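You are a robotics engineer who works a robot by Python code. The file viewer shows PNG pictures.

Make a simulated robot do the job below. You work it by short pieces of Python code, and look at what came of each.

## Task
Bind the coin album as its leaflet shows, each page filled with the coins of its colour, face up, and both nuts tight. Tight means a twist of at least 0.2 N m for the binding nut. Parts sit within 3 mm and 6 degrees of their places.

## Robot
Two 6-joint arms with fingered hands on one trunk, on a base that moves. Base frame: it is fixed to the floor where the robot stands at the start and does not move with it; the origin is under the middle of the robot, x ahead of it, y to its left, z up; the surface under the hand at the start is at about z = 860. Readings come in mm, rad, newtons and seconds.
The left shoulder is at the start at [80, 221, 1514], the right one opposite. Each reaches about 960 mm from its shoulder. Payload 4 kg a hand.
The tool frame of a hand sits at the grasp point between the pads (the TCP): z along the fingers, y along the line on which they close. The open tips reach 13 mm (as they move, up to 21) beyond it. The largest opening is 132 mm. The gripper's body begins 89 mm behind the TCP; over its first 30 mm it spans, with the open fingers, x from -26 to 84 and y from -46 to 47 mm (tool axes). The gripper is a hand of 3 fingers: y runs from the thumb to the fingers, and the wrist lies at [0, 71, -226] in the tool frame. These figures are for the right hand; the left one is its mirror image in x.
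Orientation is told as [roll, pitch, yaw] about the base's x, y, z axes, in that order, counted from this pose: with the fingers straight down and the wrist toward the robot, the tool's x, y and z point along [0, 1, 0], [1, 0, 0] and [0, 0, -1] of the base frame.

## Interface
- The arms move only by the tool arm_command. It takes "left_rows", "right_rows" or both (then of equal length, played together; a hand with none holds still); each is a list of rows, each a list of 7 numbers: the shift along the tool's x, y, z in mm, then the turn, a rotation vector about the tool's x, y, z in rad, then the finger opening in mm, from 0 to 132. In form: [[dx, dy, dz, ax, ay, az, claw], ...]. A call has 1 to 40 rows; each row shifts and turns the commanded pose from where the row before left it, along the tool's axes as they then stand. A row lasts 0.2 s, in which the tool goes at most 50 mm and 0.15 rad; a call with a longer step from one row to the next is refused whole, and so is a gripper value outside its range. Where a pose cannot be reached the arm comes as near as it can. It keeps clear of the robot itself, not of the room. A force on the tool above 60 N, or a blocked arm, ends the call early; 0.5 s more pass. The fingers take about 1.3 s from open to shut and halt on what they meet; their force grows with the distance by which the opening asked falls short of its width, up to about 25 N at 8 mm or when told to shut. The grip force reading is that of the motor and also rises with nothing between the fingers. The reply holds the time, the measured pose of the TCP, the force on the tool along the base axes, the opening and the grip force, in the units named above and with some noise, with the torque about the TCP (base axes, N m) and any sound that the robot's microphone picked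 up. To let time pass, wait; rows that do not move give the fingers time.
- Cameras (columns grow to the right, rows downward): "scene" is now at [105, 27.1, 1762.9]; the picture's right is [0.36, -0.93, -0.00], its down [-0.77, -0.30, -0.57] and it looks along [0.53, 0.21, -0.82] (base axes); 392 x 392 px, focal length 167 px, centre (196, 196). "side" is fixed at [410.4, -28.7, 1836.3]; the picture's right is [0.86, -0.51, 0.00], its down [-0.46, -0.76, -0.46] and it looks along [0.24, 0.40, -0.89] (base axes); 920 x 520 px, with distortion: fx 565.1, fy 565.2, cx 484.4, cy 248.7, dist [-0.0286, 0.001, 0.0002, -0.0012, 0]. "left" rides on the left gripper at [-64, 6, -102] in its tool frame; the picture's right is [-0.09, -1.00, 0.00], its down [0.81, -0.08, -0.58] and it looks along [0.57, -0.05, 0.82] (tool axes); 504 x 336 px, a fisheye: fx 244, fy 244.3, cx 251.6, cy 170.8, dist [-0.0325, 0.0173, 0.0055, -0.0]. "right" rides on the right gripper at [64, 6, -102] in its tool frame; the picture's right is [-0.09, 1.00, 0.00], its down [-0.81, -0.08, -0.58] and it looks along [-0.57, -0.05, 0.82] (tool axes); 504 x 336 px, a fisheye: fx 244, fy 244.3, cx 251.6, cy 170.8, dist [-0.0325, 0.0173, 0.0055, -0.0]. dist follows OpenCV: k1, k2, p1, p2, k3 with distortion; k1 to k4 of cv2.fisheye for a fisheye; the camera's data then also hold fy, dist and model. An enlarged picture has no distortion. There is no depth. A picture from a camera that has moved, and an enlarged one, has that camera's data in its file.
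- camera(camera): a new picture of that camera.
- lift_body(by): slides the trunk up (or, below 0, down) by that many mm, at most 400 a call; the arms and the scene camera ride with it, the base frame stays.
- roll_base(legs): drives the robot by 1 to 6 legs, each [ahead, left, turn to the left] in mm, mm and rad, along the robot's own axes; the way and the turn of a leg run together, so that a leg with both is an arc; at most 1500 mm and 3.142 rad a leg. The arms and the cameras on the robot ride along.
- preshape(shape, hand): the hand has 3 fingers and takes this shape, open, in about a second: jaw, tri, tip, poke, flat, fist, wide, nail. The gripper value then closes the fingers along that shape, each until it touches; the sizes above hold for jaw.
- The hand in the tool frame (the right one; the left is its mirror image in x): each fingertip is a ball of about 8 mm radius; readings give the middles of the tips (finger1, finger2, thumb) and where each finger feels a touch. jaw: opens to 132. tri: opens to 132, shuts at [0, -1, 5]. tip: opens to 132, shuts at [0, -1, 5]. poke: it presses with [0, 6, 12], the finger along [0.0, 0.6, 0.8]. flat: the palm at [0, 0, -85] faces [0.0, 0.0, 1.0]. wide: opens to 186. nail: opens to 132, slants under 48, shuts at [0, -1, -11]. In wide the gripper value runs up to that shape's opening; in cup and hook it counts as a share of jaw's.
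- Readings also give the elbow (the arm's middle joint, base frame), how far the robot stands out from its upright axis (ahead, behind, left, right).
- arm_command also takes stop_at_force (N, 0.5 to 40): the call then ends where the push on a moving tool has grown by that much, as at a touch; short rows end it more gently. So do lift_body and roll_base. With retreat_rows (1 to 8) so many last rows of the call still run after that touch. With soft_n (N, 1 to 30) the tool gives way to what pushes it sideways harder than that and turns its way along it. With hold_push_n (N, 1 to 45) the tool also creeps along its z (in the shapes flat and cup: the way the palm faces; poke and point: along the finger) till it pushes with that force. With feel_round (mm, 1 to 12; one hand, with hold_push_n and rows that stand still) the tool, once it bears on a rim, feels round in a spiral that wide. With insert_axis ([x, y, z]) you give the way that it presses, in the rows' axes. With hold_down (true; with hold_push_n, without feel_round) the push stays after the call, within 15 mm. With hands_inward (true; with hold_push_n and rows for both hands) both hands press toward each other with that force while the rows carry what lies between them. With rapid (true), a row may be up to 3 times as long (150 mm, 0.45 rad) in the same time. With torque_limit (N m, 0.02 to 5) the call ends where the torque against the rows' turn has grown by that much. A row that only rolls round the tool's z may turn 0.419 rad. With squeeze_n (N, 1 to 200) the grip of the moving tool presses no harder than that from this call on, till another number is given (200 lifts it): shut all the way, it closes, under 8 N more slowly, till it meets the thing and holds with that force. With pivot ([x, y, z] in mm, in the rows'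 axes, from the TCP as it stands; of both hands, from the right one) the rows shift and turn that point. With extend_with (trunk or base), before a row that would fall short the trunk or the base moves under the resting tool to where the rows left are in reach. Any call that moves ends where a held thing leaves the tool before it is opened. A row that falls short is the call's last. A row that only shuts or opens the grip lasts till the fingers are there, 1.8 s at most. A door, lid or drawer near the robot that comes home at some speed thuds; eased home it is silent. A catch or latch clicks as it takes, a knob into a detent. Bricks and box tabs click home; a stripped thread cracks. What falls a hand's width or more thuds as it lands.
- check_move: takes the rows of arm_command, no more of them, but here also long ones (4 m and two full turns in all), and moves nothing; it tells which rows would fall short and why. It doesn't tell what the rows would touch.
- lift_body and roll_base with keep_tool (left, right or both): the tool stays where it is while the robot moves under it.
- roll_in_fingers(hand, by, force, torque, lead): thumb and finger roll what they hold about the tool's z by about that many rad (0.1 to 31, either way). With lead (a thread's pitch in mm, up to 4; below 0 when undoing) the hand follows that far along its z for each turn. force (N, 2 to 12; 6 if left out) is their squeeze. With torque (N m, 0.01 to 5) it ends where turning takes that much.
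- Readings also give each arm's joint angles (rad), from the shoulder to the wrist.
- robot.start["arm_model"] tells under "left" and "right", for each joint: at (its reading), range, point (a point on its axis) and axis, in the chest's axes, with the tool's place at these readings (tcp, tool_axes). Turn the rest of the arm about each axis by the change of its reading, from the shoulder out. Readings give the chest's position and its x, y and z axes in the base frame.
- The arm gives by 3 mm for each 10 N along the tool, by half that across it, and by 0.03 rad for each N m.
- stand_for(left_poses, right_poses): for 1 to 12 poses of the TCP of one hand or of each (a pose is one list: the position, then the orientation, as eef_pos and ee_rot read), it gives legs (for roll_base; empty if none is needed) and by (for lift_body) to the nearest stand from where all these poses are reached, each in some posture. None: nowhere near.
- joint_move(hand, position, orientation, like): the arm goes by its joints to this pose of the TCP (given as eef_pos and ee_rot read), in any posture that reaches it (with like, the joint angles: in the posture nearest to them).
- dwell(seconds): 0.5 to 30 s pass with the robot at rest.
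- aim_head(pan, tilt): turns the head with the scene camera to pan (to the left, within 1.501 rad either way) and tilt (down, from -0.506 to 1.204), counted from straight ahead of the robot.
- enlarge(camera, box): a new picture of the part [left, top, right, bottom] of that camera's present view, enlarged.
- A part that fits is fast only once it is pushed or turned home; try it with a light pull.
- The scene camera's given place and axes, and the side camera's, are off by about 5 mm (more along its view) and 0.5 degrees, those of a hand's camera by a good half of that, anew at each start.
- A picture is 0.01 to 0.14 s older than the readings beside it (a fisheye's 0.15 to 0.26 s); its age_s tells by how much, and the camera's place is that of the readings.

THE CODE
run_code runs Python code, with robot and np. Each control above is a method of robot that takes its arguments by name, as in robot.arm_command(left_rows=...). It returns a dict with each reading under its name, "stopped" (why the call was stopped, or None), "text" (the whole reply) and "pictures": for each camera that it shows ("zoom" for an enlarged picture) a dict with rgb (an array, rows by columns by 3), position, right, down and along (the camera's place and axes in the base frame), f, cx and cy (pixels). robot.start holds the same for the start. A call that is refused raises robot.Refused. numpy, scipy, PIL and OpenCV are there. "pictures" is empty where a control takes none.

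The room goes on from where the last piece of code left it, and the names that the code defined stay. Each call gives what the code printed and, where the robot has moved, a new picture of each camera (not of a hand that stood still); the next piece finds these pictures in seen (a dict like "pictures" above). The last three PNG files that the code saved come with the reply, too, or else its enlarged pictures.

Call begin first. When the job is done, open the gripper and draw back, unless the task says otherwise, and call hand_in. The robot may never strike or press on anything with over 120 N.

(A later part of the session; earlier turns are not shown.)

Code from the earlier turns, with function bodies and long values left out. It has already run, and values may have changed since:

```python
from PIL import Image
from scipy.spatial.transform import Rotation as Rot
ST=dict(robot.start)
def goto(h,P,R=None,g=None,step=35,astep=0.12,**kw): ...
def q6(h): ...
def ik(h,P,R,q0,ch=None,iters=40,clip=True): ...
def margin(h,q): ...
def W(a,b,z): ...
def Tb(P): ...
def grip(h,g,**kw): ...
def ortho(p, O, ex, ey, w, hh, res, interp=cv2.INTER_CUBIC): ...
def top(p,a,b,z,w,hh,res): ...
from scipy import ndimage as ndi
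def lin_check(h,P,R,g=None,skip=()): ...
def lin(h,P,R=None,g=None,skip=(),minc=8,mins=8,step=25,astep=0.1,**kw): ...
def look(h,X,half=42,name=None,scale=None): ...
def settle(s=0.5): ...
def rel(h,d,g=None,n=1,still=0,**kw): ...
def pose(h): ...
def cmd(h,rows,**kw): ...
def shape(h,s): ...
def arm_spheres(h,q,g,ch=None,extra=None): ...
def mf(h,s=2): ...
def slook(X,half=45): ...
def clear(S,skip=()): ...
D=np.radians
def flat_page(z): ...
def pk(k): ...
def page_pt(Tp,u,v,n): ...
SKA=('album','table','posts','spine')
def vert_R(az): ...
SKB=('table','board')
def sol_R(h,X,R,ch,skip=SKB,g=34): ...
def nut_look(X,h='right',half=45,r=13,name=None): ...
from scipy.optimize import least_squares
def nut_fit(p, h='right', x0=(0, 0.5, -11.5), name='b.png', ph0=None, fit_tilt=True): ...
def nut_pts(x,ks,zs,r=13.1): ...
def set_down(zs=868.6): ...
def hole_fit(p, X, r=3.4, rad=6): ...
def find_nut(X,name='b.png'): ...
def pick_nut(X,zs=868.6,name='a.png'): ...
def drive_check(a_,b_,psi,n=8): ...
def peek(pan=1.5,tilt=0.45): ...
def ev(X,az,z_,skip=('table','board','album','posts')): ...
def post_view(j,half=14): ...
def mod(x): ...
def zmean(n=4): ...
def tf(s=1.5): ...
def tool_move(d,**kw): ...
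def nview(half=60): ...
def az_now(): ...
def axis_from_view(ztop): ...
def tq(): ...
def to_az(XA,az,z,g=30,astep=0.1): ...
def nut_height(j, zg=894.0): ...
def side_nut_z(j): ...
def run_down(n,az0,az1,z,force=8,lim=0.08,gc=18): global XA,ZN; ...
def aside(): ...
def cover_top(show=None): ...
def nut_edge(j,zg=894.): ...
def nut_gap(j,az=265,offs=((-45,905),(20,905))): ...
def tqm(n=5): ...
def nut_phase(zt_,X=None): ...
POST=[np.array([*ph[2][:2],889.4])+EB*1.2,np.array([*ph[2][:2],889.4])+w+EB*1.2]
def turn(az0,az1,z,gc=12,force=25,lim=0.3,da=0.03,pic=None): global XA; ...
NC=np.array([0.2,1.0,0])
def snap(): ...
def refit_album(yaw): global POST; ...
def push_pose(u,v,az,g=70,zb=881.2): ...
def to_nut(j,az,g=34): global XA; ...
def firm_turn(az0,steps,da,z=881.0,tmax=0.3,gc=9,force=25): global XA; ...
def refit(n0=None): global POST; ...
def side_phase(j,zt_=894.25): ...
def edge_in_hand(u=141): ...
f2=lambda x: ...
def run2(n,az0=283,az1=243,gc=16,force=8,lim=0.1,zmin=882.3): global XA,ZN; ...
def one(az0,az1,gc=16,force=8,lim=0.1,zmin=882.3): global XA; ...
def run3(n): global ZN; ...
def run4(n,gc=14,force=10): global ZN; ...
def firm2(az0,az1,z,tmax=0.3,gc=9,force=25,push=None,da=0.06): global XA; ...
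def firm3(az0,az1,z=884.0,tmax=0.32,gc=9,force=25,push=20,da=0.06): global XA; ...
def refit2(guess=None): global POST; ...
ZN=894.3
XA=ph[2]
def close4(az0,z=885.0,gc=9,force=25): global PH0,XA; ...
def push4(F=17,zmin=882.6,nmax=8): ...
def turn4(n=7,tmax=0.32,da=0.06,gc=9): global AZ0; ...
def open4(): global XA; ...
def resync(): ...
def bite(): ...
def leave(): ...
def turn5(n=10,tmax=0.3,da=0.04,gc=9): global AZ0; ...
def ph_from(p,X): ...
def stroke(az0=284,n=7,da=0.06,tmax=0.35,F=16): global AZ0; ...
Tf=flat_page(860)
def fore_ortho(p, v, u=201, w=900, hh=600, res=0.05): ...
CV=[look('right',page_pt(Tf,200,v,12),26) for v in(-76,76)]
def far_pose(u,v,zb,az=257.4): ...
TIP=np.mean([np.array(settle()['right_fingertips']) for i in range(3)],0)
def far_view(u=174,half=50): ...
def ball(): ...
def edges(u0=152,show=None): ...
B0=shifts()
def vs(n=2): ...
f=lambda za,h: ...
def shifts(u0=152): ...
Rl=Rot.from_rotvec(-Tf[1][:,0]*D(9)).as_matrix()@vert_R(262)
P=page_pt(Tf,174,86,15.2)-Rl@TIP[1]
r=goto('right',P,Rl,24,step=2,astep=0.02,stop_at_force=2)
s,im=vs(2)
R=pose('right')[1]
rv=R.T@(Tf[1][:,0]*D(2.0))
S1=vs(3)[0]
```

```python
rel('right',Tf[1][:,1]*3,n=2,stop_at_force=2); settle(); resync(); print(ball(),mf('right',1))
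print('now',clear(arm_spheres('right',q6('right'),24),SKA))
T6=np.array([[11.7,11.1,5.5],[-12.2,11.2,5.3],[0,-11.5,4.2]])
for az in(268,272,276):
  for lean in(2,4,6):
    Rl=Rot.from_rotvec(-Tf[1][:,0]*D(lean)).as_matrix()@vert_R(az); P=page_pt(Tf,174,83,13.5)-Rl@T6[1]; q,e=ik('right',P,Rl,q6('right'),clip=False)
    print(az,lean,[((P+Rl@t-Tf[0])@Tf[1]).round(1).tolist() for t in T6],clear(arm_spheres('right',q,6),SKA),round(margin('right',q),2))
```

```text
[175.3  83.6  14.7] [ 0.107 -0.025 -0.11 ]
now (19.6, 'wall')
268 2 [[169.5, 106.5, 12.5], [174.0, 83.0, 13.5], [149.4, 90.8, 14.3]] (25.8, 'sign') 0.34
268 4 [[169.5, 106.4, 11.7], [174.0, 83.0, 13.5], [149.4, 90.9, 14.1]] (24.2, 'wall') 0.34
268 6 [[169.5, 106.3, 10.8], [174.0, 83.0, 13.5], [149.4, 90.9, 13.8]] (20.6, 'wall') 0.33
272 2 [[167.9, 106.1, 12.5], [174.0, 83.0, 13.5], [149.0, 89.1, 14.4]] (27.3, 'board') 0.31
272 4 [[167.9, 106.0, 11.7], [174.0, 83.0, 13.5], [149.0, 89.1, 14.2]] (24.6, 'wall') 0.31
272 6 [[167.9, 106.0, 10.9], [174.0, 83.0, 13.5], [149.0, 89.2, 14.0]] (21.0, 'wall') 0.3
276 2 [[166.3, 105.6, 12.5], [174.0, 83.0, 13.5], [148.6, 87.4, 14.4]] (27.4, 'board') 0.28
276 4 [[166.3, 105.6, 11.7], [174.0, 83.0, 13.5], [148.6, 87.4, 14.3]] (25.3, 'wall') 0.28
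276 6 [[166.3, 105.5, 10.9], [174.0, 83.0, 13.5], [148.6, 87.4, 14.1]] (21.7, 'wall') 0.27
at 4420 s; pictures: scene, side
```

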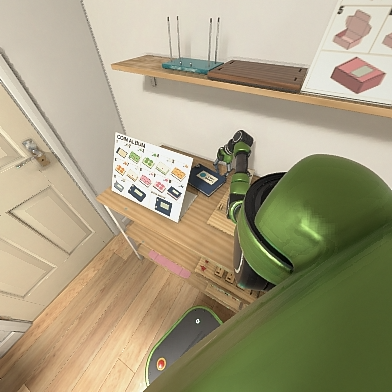

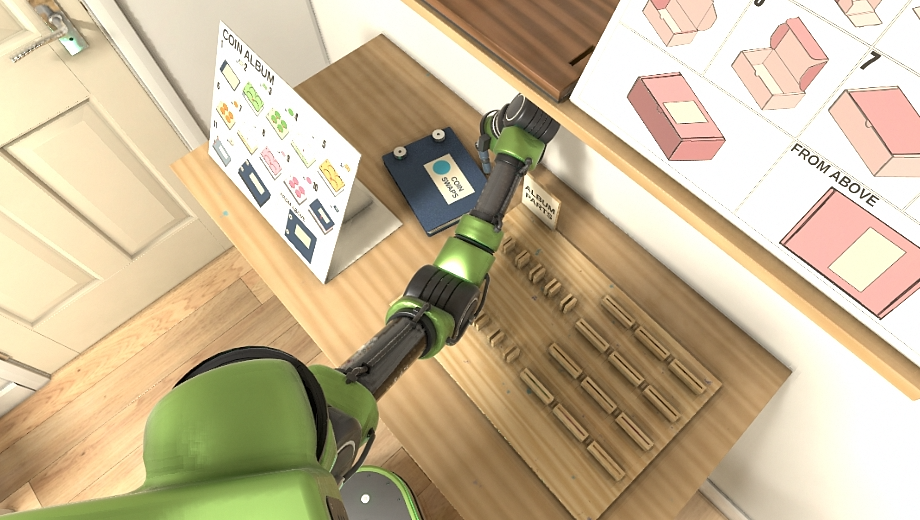

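```python
Rl=Rot.from_rotvec(-Tf[1][:,0]*D(4)).as_matrix()@vert_R(262); P=page_pt(Tf,180,84.5,14.5)-Rl@TIP[1]
r=goto('right',P,Rl,24,step=2,astep=0.02,stop_at_force=1.5); print(r['stopped'])
cmd('right',[[0,0,0,0,0,0,g] for g in(18,12,6,6)]); settle(); TIP=np.mean([np.array(settle()['right_fingertips']) for i in range(3)],0); resync(); print(TIP,ball(),mf('right',1))
Rl=Rot.from_rotvec(-Tf[1][:,0]*D(4)).as_matrix()@vert_R(272); P=page_pt(Tf,174,83.5,13.8)-Rl@TIP[1]
r=goto('right',P,Rl,6,step=2,astep=0.02,stop_at_force=1.5); settle(); resync(); print(r['stopped'],ball(),mf('right',1))
Image.fromarray(far_view(160,70)['rgb']).resize((900,900),Image.BICUBIC).save('a.png')
```

```text
None
[[ 11.6  11.2   4.6]
 [-12.4  11.9   5.1]
 [ -0.2 -12.    3.7]] [171.2  83.9  15.3] [ 0.054 -0.033  0.05 ]
None [174.7  82.7  14.1] [-0.212 -0.074 -0.04 ]
at 4438 s; pictures: scene, right, side, a.png
```

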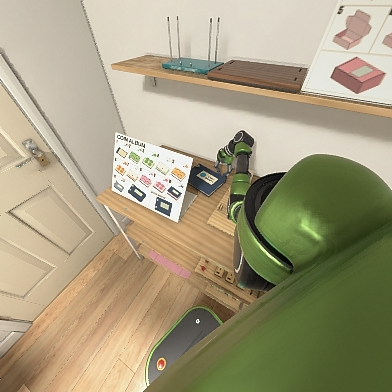

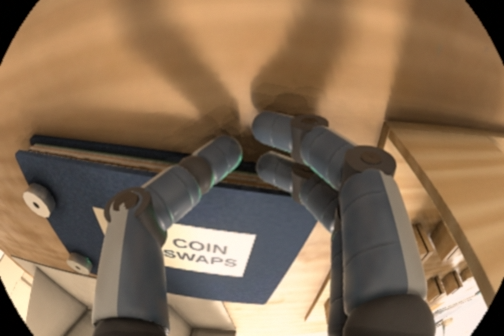

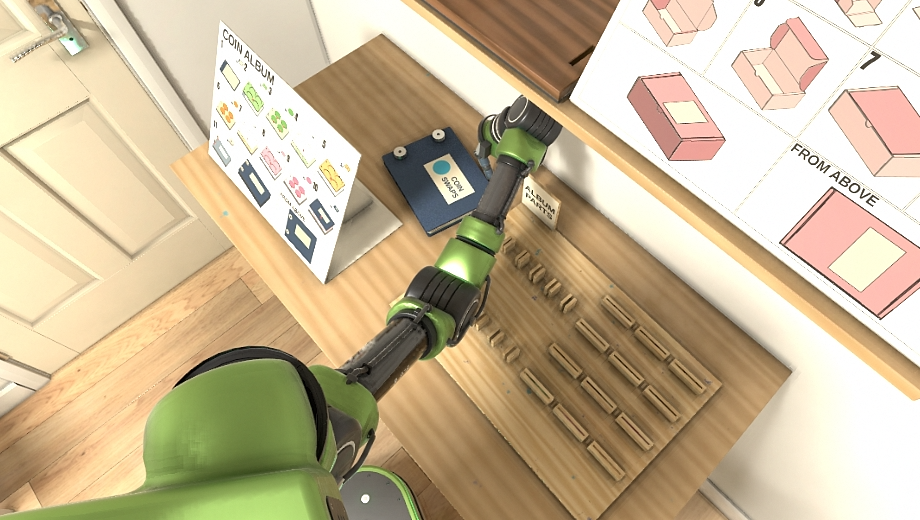

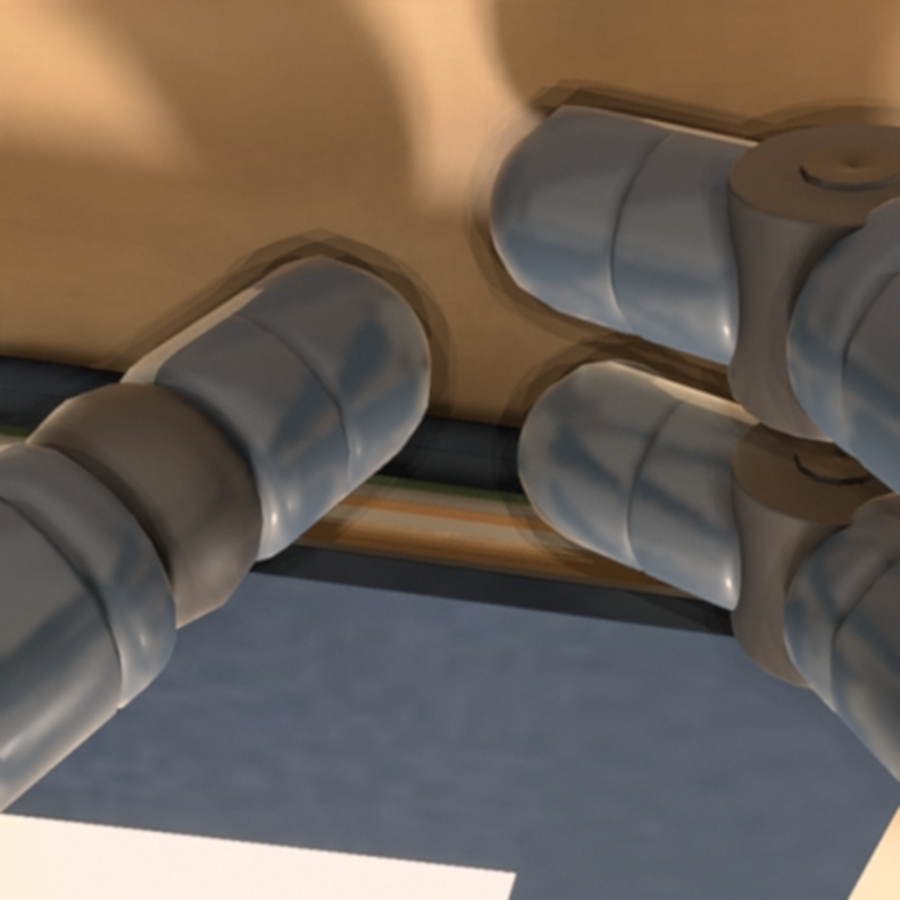

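```python
def vs2(u0=159,v0=75.5):
    resync(); p=look('right',page_pt(Tf,u0,v0,12),30); C=(np.array(p['position'])-Tf[0])@Tf[1]
    im=ortho(p,page_pt(Tf,u0,v0,12),Tf[1][:,0],np.array([0,0,-1.]),200,900,0.05); z=12-(np.arange(900)-450)*0.05
    pr=np.log(im[:,70:130].astype(float).mean(1)+8); dl=ndi.gaussian_filter1d(pr.mean(1),3,order=1); drb=ndi.gaussian_filter1d(pr[:,0]-pr[:,2],3,order=1); dgb=ndi.gaussian_filter1d(pr[:,1]-pr[:,2],3,order=1)
    pick=lambda d,lo,hi:(lambda k:z[k][d[k].argmax()])((z>lo)&(z<hi))
    b=pick(drb,-9,4); gr=pick(-dgb,b+8,b+13); o=pick(drb,gr+3,gr+6.2); c=pick(-dl,b+24.5,b+29)
    f=lambda za,h:v0-(za-h)*(C[1]-v0)/(C[2]-za); vb=f(b,0)
    return np.array([f(o,10.8)-vb+4.7,f(gr,3.6)-vb+4.7,f(c,22.9)-vb,vb]).round(2),im
S2,im0=vs2(); print('orange, green, cover, back',S2); ims=[im0]
for i in range(6):
    rel('right',-Tf[1][:,1]*1.0); F=np.array(settle(0.5)['right_mean force'])@Tf[1]; t=ST['text']; tl=[l for l in t.split('\n') if 'right_touch' in l]
    s,im=vs2(); ims.append(im); print(i,ball(),'F',F.round(2),s,(s-S2).round(2),tl)
    if s[0]<S2[0]-0.36 or s[3]<S2[3]-2 or abs(F[1])>3.5 or abs(F[2])>2: break
Image.fromarray(np.hstack(ims)).save('a.png')
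```

```text
orange, green, cover, back [ 1.23 -0.51 -2.03 75.35]
0 [173.9  81.9  14.3] F [ 0.04 -0.16 -0.28] [ 1.23 -0.49 -2.04 75.57] [ 0.    0.02 -0.01  0.22] []
1 [174.4  80.9  12.4] F [ 0.02  0.27 -0.02] [ 1.67 -0.32 -1.26 77.08] [0.44 0.19 0.77 1.73] []
2 [174.7  80.9  13. ] F [-0.41  1.23 -0.08] [ 1.56 -0.36 -1.39 76.61] [0.33 0.15 0.64 1.26] ['right_touch: [-, [-15.9, 8.4, 13.8], -]']
3 [175.1  80.4  12.7] F [ 0.17  2.06 -0.58] [ 1.57 -0.34 -1.3  76.44] [0.34 0.17 0.73 1.09] ['right_touch: [-, [-16.5, 7.9, 14.4], -]']
4 [175.8  79.8  13.2] F [-0.45  1.76 -0.52] [ 1.53 -0.38 -1.49 75.61] [0.3  0.13 0.54 0.26] ['right_touch: [-, [-15.8, 10.2, 14.3], -]']
5 [175.7  79.1  12.7] F [-0.76  1.72 -0.19] [ 1.53 -0.39 -1.65 75.03] [ 0.3   0.12  0.38 -0.32] ['right_touch: [-, [-15.2, 8.7, 14.3], -]']
at 4471 s; pictures: scene, right, side, a.png
```

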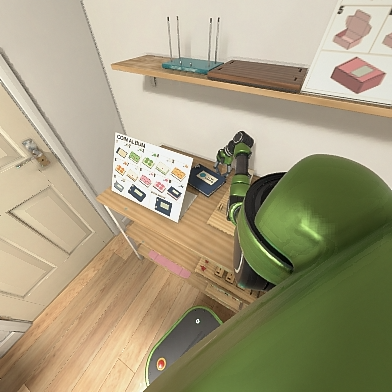

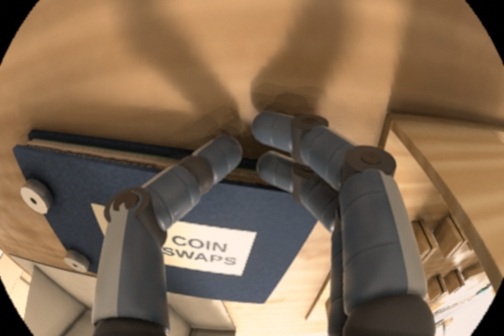

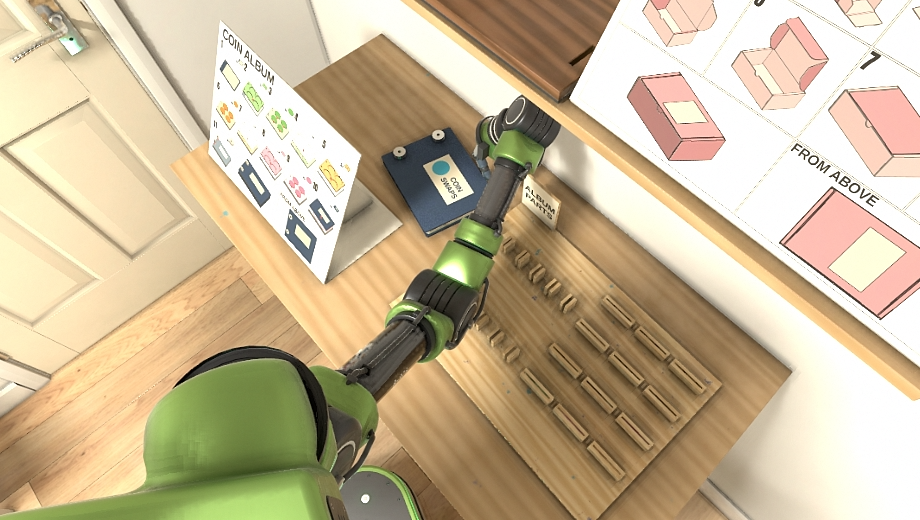

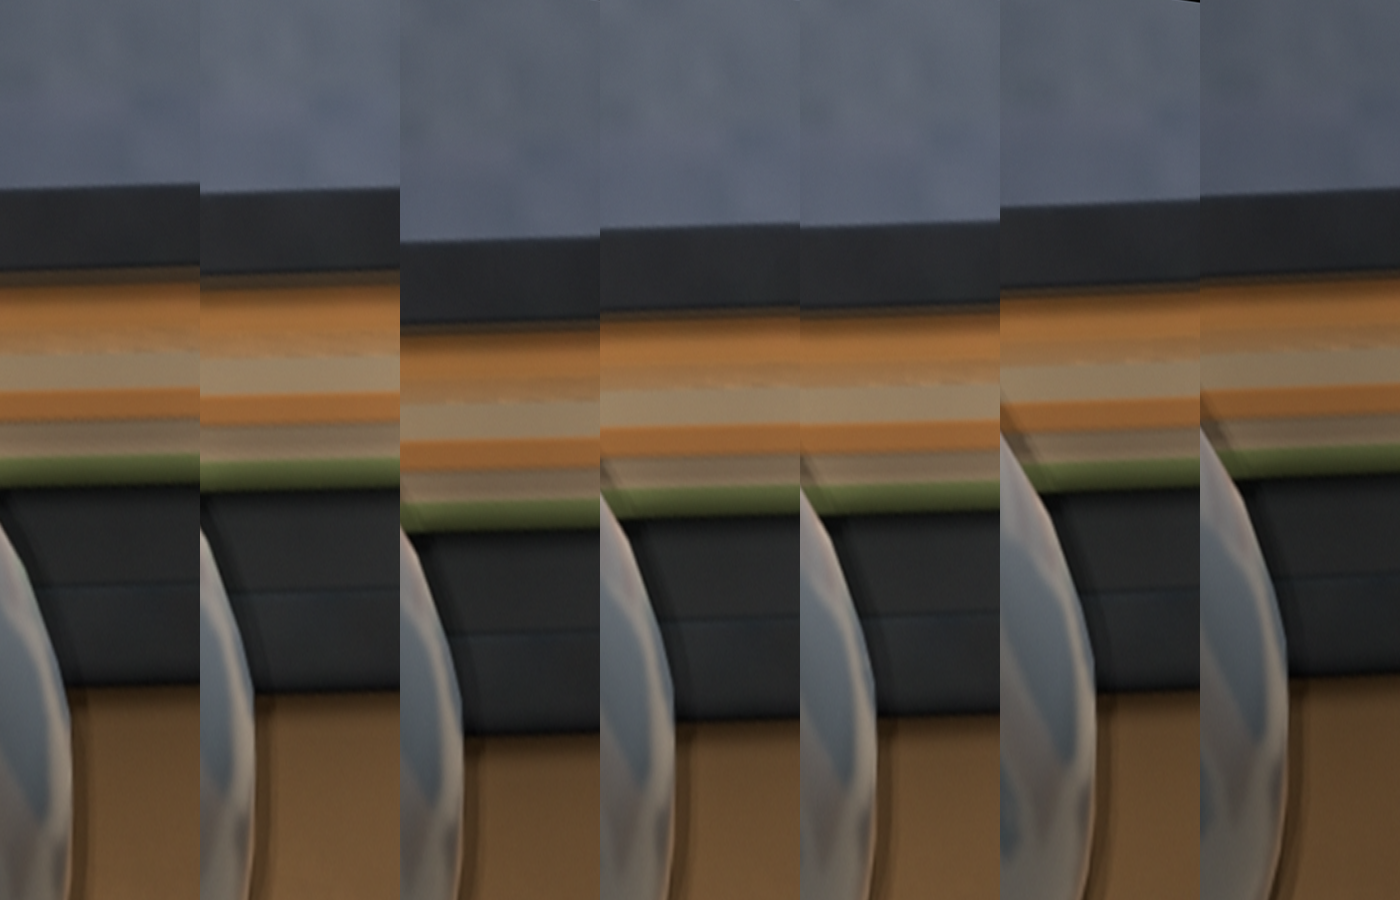

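```python
rel('right',Tf[1][:,1]*2+[0,0,2.6],n=2,stop_at_force=2); settle()
S2,im0=vs2(); print('orange, green, cover, back',S2,ball()); ims=[im0]
for i in range(6):
    rel('right',-Tf[1][:,1]*1.0); F=np.array(settle(0.5)['right_mean force'])@Tf[1]; t=ST['text']; tl=[l for l in t.split('\n') if 'right_touch' in l]
    s,im=vs2(); ims.append(im); print(i,ball(),'F',F.round(2),s,'o-g %.2f'%(s[0]-s[1]),tl)
    if s[0]-s[1]<S2[0]-S2[1]-0.36 or s[3]<S2[3]-2.5 or abs(F[1])>3.5 or abs(F[2])>2: break
Image.fromarray(np.hstack(ims)).save('a.png')
```

```text
orange, green, cover, back [ 1.63 -0.29 -1.54 75.18] [174.1  79.6  14.4]
0 [174.5  78.1  14.4] F [-0.55  0.11 -0.01] [ 1.47 -0.27 -1.71 74.69] o-g 1.74 []
1 [175.8  77.6  14.5] F [-0.17 -0.07 -0.05] [ 1.35 -0.32 -1.85 74.2 ] o-g 1.67 []
2 [174.8  76.1  15.4] F [-0.27  1.21 -0.03] [ 1.28 -0.49 -2.19 72.84] o-g 1.77 []
3 [174.8  74.3  14.6] F [-0.09  0.87  0.16] [-1.25 -2.63 -4.61 73.98] o-g 1.38 []
at 4497 s; pictures: scene, right, side, a.png
```

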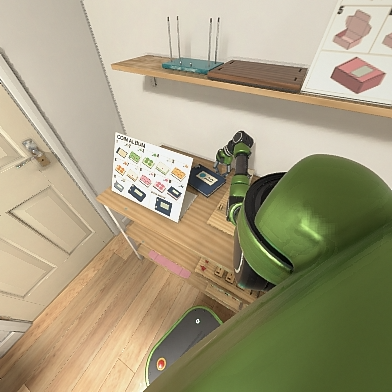

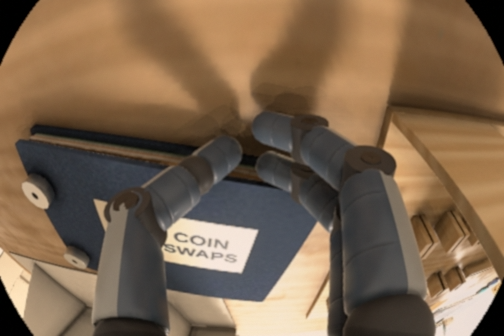

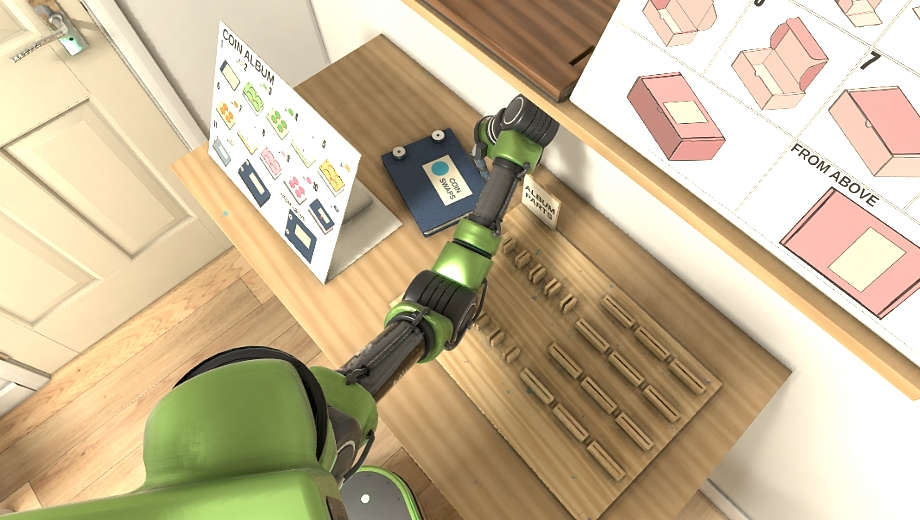

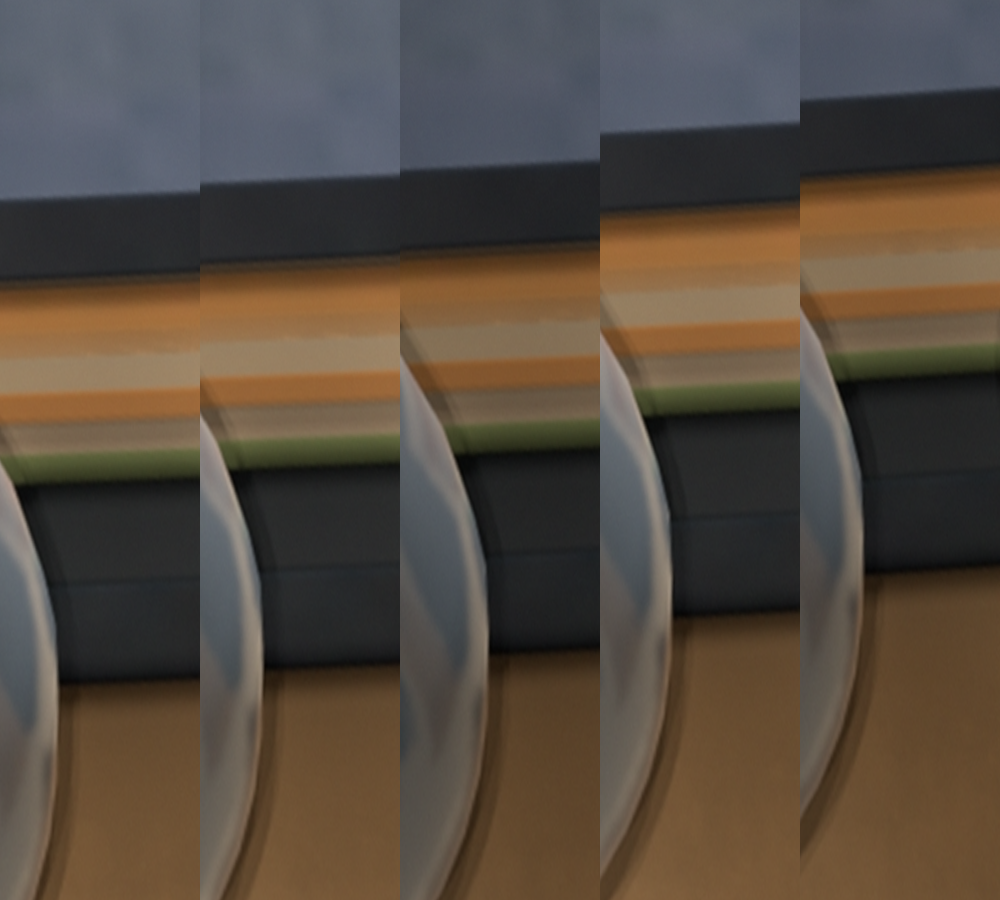

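```python
rel('right',Tf[1][:,1]*5,n=3,stop_at_force=2); rel('right',[0,0,30],n=6,stop_at_force=3); settle(); resync()
print(lin('right',W(800,370,940),vert_R(258),24,skip=SKA,step=15))
print(lin('right',W(770,240,940),vert_R(245),35,skip=SKB,step=20))
print(lin('right',W(780,110,935),vert_R(230),35,skip=SKB,step=20)); settle()
refit2([W(767,521,894),W(853,497,894)]); cover_top(); side_phase(0); side_phase(1)
def fore_view(u=460,v=95,az=222):
    global Tf,CV
    Tf=flat_page(860); R=vert_R(az); C=page_pt(Tf,u,v,0); P=C-R@np.array([64,6,-102.]); P[2]=930
    print(lin('right',P,R,35,skip=SKB,step=20)); settle(); resync()
    CV=[look('right',page_pt(Tf,200,v_,12),26) for v_ in(-76,76)]; print(Tf[1].T@(np.array(CV[0]['position'])-Tf[0]))
    Image.fromarray(np.hstack([fore_ortho(CV[0],-74,w=700),fore_ortho(CV[1],74,w=700)])).save('b.png')
fore_view()
```

```text
((28.7, 'sign'), 420.3, 0.25)
((32.7, 'blocks'), 416.3, 0.14)
((27.9, 'blocks'), 416.1, 0.12)
[[767.5, 521.8, 889.4], [854.5, 497.9, 889.4]] spacing 90.22 yaw -15.36 centre [787.7 425.  860. ]
far edge offset: at holes -1.34, middle -1.56, fore -1.82; turn -0.14 deg (rms 0.10) | hinge offset 0.21 turn -0.40
phase 17.3 on album 2.7
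phase 23.7 on album 9.1
((22.9, 'blocks'), 410.6, 0.13)
[457.746  93.004 169.822]
at 4514 s; pictures: scene, right, side, b.png
```

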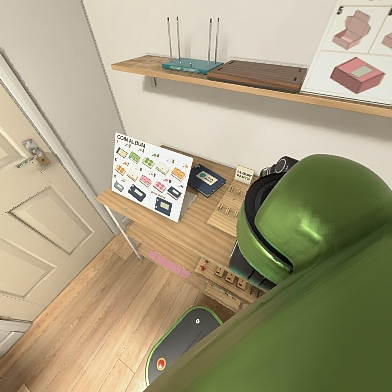

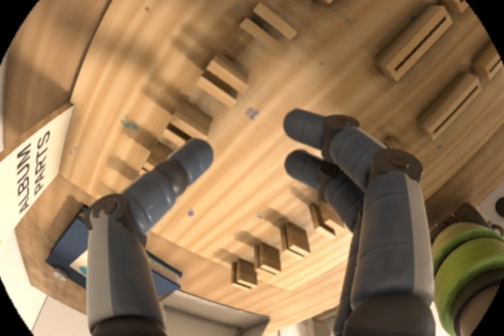

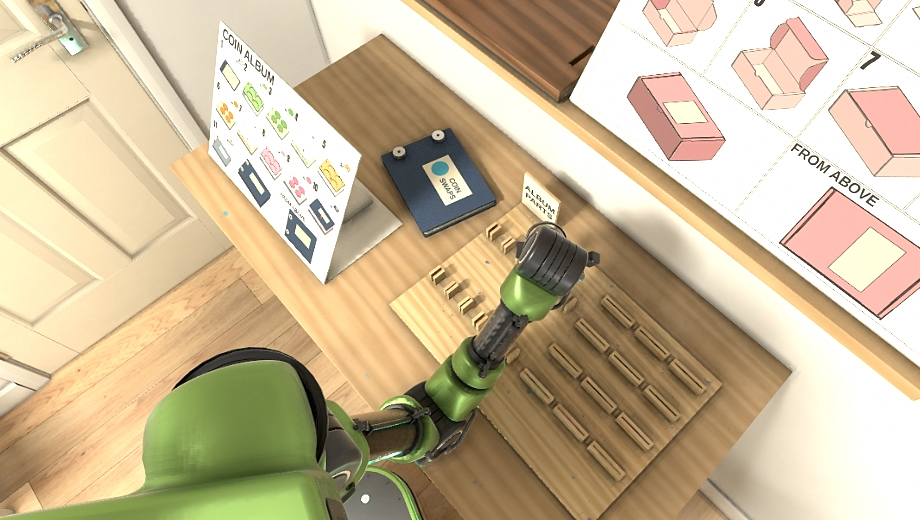

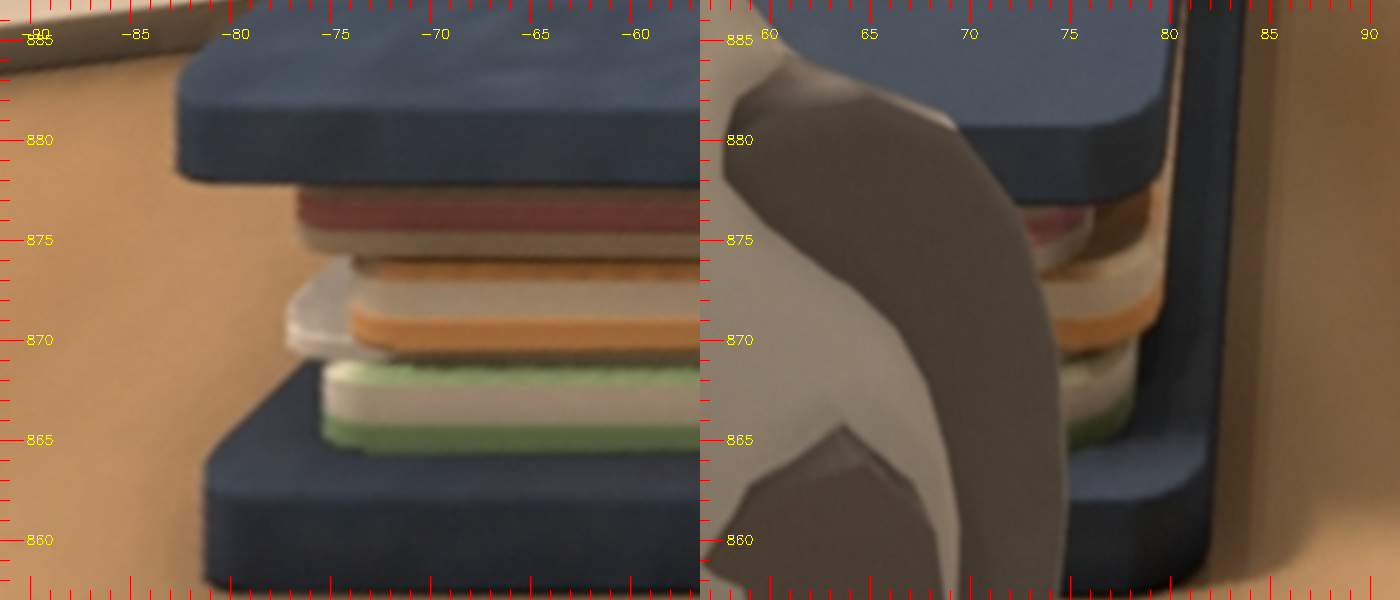

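```python
for k in range(4):
    refit2(); side_phase(0); side_phase(1); settle(20)
ims=[top(slook(POST[j],14),*Tb(POST[j])[:2],894.25,500,500,0.08) for j in(0,1)]; Image.fromarray(np.hstack(ims)).save('a.png')
```

```text
[[767.5, 521.8, 889.4], [854.5, 497.9, 889.4]] spacing 90.22 yaw -15.36 centre [787.7 425.  860. ]
phase 17.3 on album 2.7
phase 23.7 on album 9.1
[[767.5, 521.8, 889.4], [854.5, 497.9, 889.4]] spacing 90.22 yaw -15.36 centre [787.7 425.  860. ]
phase 17.4 on album 2.7
phase 23.8 on album 9.1
[[767.5, 521.8, 889.4], [854.5, 497.9, 889.4]] spacing 90.22 yaw -15.36 centre [787.7 425.  860. ]
phase 17.3 on album 2.7
phase 23.8 on album 9.1
[[767.5, 521.8, 889.4], [854.5, 497.9, 889.4]] spacing 90.22 yaw -15.36 centre [787.7 425.  860. ]
phase 17.3 on album 2.7
phase 23.8 on album 9.1
at 4594 s; pictures: scene, side, a.png
```

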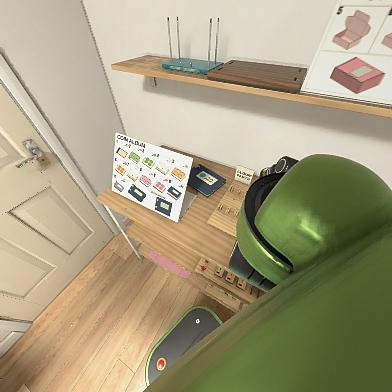

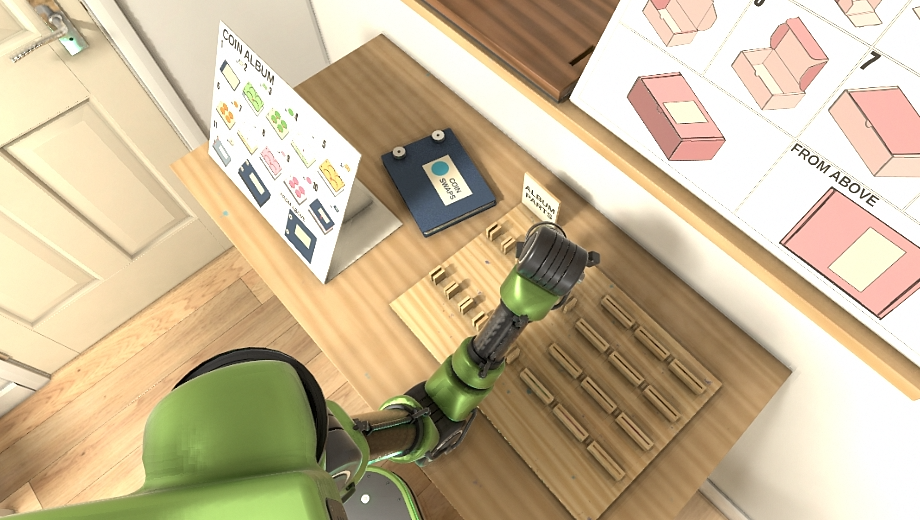

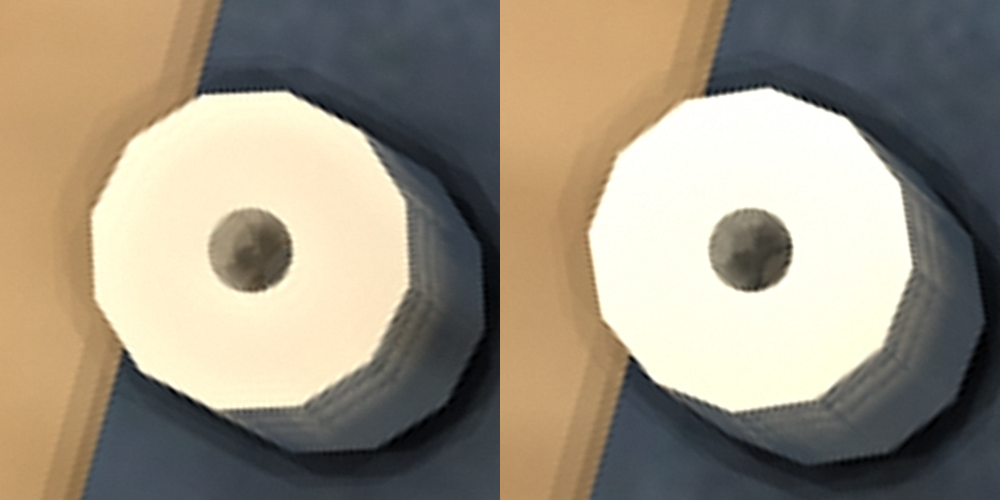

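```python
def sim_drag(c,th,j,d,rho=107,n=40):
    c=np.array(c,float)
    for i in range(n):
        Rm=np.array([[np.cos(th),-np.sin(th)],[np.sin(th),np.cos(th)]]); r=Rm@np.array([(-45,45)[j],88.]); pr=np.array([-r[1],r[0]])
        f=np.linalg.solve(np.eye(2)+np.outer(pr,pr)/rho**2,np.array(d)/n); c+=f; th+=pr@f/rho**2
    return c,th
c0=Tb(page_pt(flat_page(860),100,0,0))[:2]; th0=D(-15.36)
for lim in(30,45,60):
    def res(x):
        c,t=sim_drag(c0,th0,1,x[:2]); c,t=sim_drag(c,t,0,x[2:]); return [*(c-[810,419.5]),t*130,3*max(0,np.hypot(*x[:2])-lim),3*max(0,np.hypot(*x[2:])-lim),3*max(0,x[0]-14)]
    s=least_squares(res,[5,20,0,-20]); x=s.x; c,t=sim_drag(c0,th0,1,x[:2]); print(lim,x.round(1),c.round(1),round(np.degrees(t),1),end=' -> '); c,t=sim_drag(c,t,0,x[2:]); print(c.round(1),round(np.degrees(t),1))
```

```text
30 [  3.7  30.5  -6.6 -30.2] [797.3 450.5] -10.8 -> [797.6 422.6] -6.7
45 [  3.9  45.1  -5.5 -45.1] [800.7 462.8] -8.6 -> [804.4 421.2] -2.9
60 [  9.   54.1  -9.3 -57.3] [806.3 471.3] -8.2 -> [810.  419.5] -0.0
at 4594 s; pictures: none, as the robot has not moved
```

```python
print(lin('right',[*pose('right')[0][:2],945],None,35,skip=SKB,step=10))
shape('right','nail'); grip('right',35); settle()
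print(lin('right',W(770,240,938),vert_R(245),35,skip=SKB,step=20))
to_nut(1,270); resync()
to_az(XA,270,883.5,g=35); settle(); resync(); ph=nut_phase(ZN,XA); XA=ph[2]; print(ph[:2],Tb(XA).round(1),Tb(pose('right')[0]).round(1))
R=vert_R(276); Pt=XA+W(4,40,0)-R@NC; Pt[2]=883.5; print(lin_check('right',Pt,R,17,SKA))
Image.fromarray(nview(75)['rgb']).save('a.png')
```

```text
((30.4, 'blocks'), 412.1, 0.09)
((30.9, 'blocks'), 413.5, 0.1)
(23.6, 0.019) [854.8 496.4 894.3]
(23.6, 0.014) [854.5 496.9 894.3] [855.1 499.5 883.8]
((43.8, 'leaflet'), 427.9, 0.6)
at 4613 s; pictures: scene, right, side, a.png
```

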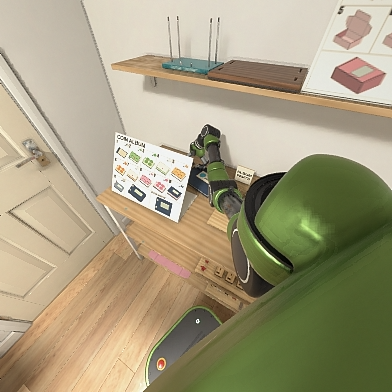

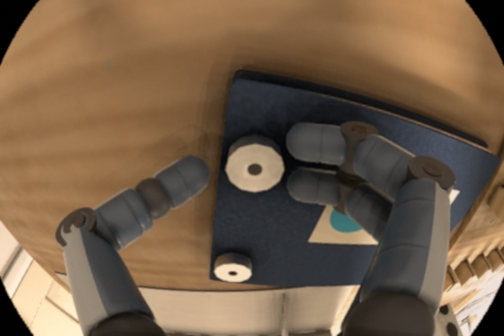

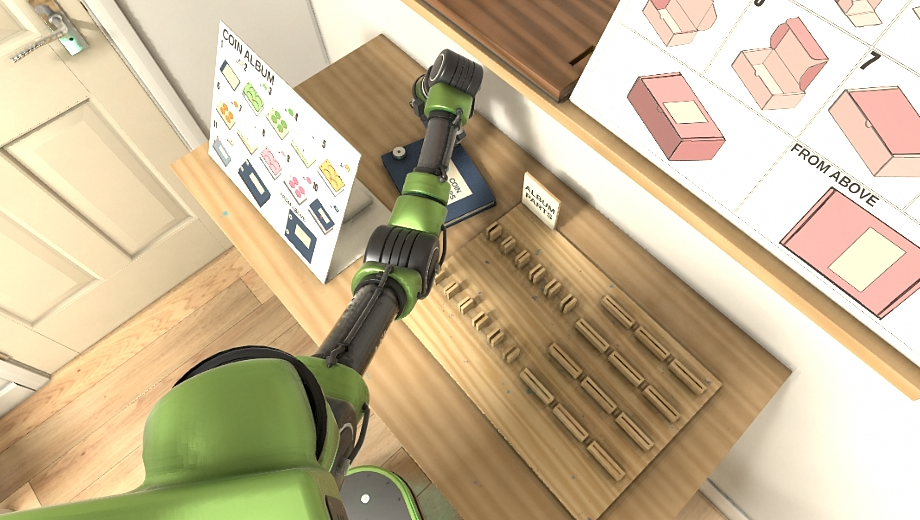

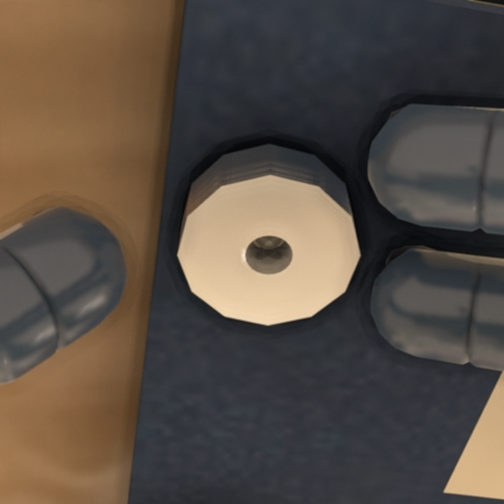

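```python
to_az(XA,270,883.0,g=35); settle(); resync()
cmd('right',[[0,0,0,0,0,0,g] for g in(26,21,17,17)],squeeze_n=8); settle(); snap(); resync(); P=pose('right')[0]; print(Tb(P).round(1))
def drag(d,az):
    global XA
    P,R0_=pose('right'); R=vert_R(az); Pt=P+R0_@NC+W(*d,0)-R@NC; Pt[2]=P[2]
    r=goto('right',Pt,R,17,step=2,astep=0.02,stop_at_force=7); settle(); snap()
    cmd('right',[[0,0,0,0,0,0,g] for g in(24,35,35)]); settle(); resync(); P,R=pose('right'); ph=nut_phase(ZN,P+R@NC); XA=ph[2]; print(ph[:2],Tb(XA).round(1),Tb(P).round(1))
if P[2]>882.2:
    drag((4,40),275)
Image.fromarray(nview(75)['rgb']).save('a.png')
```

```text
w 19.2 g 8.0 y [16.2, 17.9, -17.7] z [-11.9, -12.7, -12.8] touch [-6.9, -6.9, -11.0] F [-0.  -1.3  0.1] Tz 0.01 az 270.2
[854.8 496.7 883.3]
w 18.7 g 5.1 y [17.0, 16.7, -17.0] z [-11.1, -10.9, -12.7] touch [-5.8, -5.4, -11.0] F [-0.6  1.6 -0.6] Tz -0.01 az 275.0
(29.6, 0.014) [857.5 534.3 894.3] [857.7 535.5 882.7]
at 4632 s; pictures: scene, right, side, a.png
```

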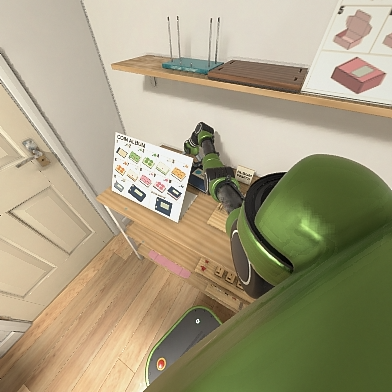

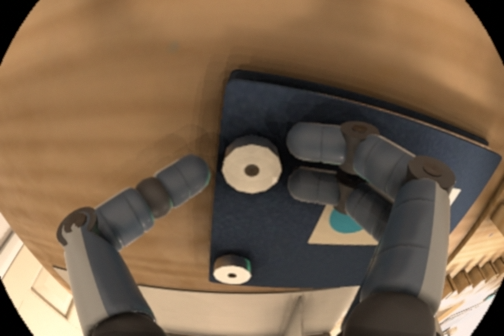

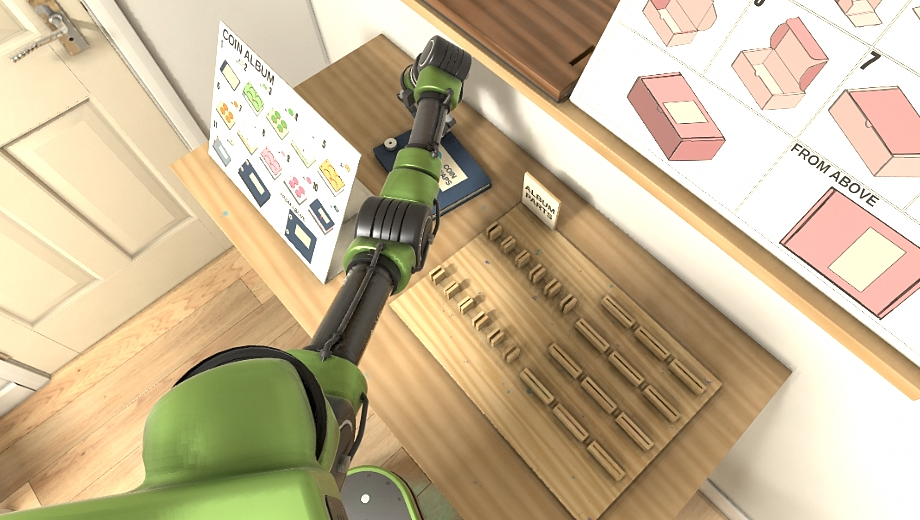

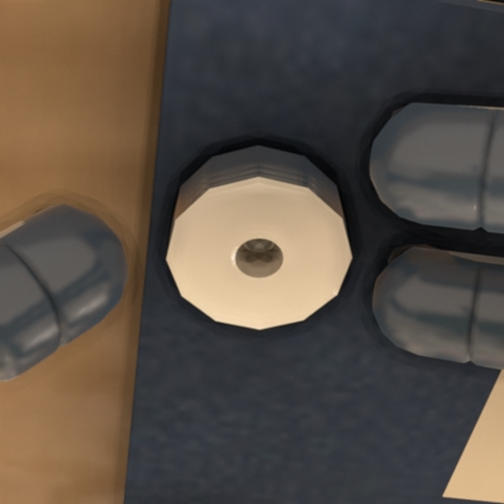

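```python
X=W(769,550,894.15); Y,s=hole_fit(slook(X,16),X,rad=9); Y,s=hole_fit(slook(Y,12),Y,rad=2); POST=[np.array([*Y[:2],889.4]),np.array([*(XA+W(0,1,0))[:2],889.4])]
w=Tb(POST[1]-POST[0]); print(Tb(np.array(POST)).round(1),np.linalg.norm(w),np.degrees(np.arctan2(w[1],w[0]))); side_phase(0)
q=q6('right')
for az in(262,268,274,280,286):
    R=vert_R(az); P=np.array([*POST[0][:2],883.])-R@NC; q,e=ik('right',P,R,q,clip=False); print(az,round(margin('right',q),2),clear(arm_spheres('right',q,35),SKA))
```

```text
[[769.1 551.3 889.4]
 [857.5 535.3 889.4]] 89.85506484371618 -10.25295705585796
phase 23.4 on album 3.6
262 0.5 (12.8, 'leaflet')
268 0.58 (15.3, 'leaflet')
274 0.54 (17.5, 'leaflet')
280 0.5 (19.4, 'leaflet')
286 0.46 (20.8, 'leaflet')
at 4632 s; pictures: 5768_zoom.png, 5769_zoom.png, 5770_zoom.png
```

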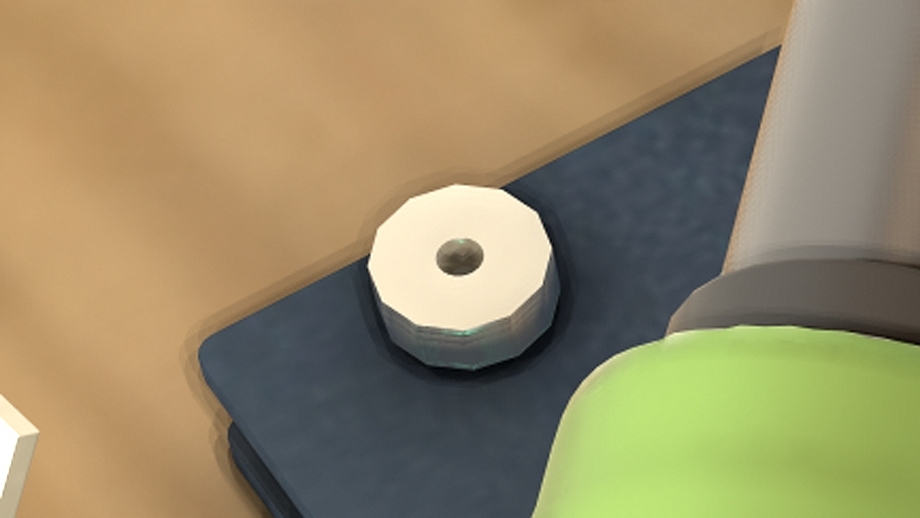

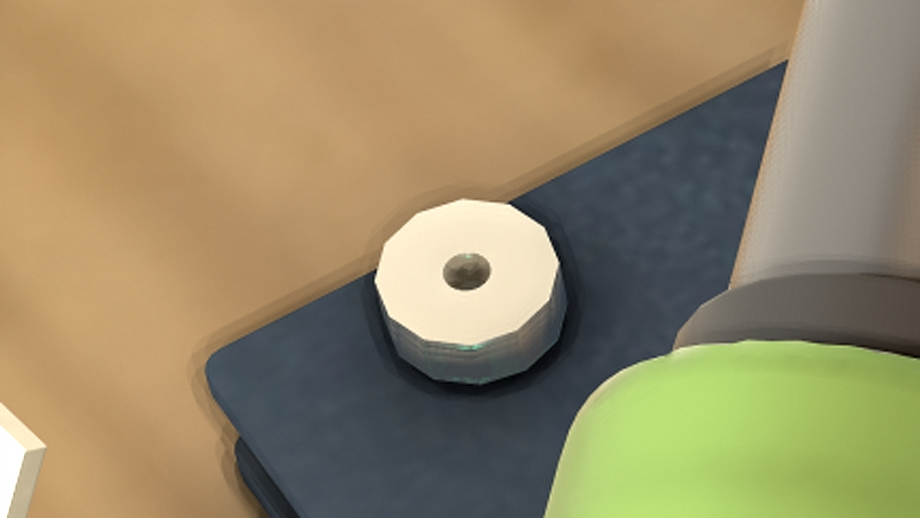

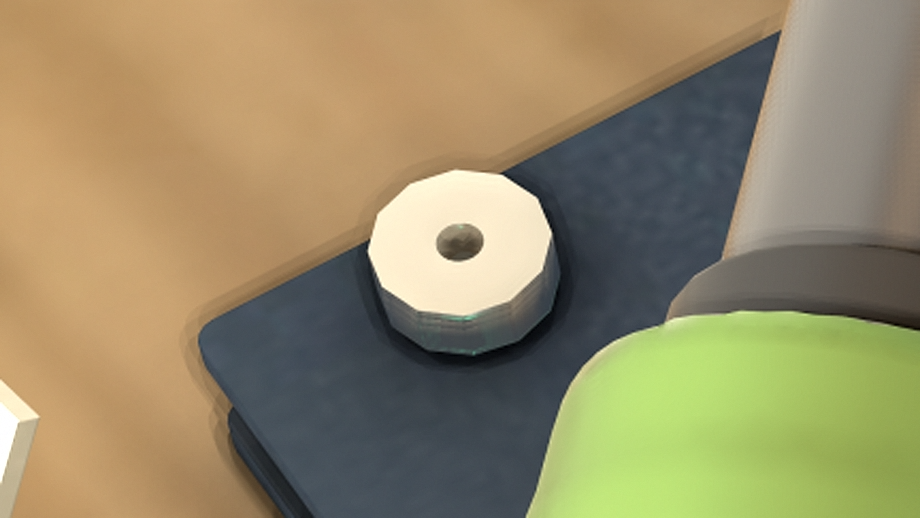

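```python
q=q6('right')
for y in(551,535,515):
 for z in(883,903,932):
  for az in(280,295):
    R=vert_R(az); P=W(769,y,z)-R@NC; q,e=ik('right',P,R,q,clip=False); S=arm_spheres('right',q,35); S=np.array(S)
    cs=[clear(S[i:i+1],SKA) for i in range(len(S))]; i=int(np.argmin([c[0] for c in cs])); print(y,z,az,round(margin('right',q),2),cs[i],i,Tb(S[i,:3]).round(0),S[i,3])
```

```text
551 883 280 0.5 (19.5, 'leaflet') 47 [ 636.  355. 1041.] 42.0
551 883 295 0.39 (22.3, 'leaflet') 47 [ 649.  360. 1051.] 42.0
551 903 280 0.46 (15.5, 'leaflet') 47 [ 638.  357. 1052.] 42.0
551 903 295 0.35 (18.4, 'leaflet') 47 [ 651.  361. 1062.] 42.0
551 932 280 0.41 (9.5, 'leaflet') 47 [ 642.  360. 1070.] 42.0
551 932 295 0.3 (12.4, 'leaflet') 47 [ 655.  364. 1079.] 42.0
535 883 280 0.46 (28.9, 'leaflet') 47 [ 635.  343. 1035.] 42.0
535 883 295 0.35 (31.0, 'leaflet') 47 [ 648.  348. 1045.] 42.0
535 903 280 0.43 (25.0, 'leaflet') 47 [ 637.  345. 1047.] 42.0
535 903 295 0.31 (27.2, 'leaflet') 47 [ 651.  350. 1056.] 42.0
535 932 280 0.37 (19.1, 'leaflet') 47 [ 642.  349. 1064.] 42.0
535 932 295 0.27 (21.3, 'leaflet') 47 [ 654.  353. 1073.] 42.0
515 883 280 0.42 (41.2, 'leaflet') 47 [ 634.  328. 1029.] 42.0
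515 883 295 0.31 (42.7, 'leaflet') 47 [ 647.  333. 1037.] 42.0
515 903 280 0.39 (37.5, 'leaflet') 47 [ 637.  330. 1041.] 42.0
515 903 295 0.27 (38.9, 'leaflet') 47 [ 650.  335. 1049.] 42.0
515 932 280 0.33 (31.8, 'leaflet') 47 [ 641.  334. 1058.] 42.0
515 932 295 0.22 (33.2, 'leaflet') 47 [ 654.  338. 1066.] 42.0
at 4632 s; pictures: none, as the robot has not moved
```

```python
rel('right',[0,0,903-pose('right')[0][2]],n=4); settle(); resync()
R=vert_R(292); print(lin('right',W(840,530,903),R,35,skip=SKA,step=8,minc=15))
print(lin('right',np.array([*POST[0][:2],903.])-R@NC,R,35,skip=SKA,step=8,minc=15)); settle(); resync()
ph=nut_phase(ZN,POST[0].copy()); XA=ph[2]; print(ph[:2],Tb(XA).round(1))
to_az(XA,292,884,g=35); settle(); resync(); ph=nut_phase(ZN,XA); XA=ph[2]; print(ph[:2],Tb(XA).round(1),Tb(pose('right')[0]).round(1))
Image.fromarray(nview(75)['rgb']).save('a.png')
```

```text
((42.4, 'leaflet'), 429.6, 0.46)
((17.9, 'leaflet'), 417.9, 0.37)
(23.3, 0.014) [769.6 549.2 894.3]
(23.3, 0.016) [769.8 549.9 894.3] [770.1 551.4 884.6]
at 4648 s; pictures: scene, right, side, a.png
```

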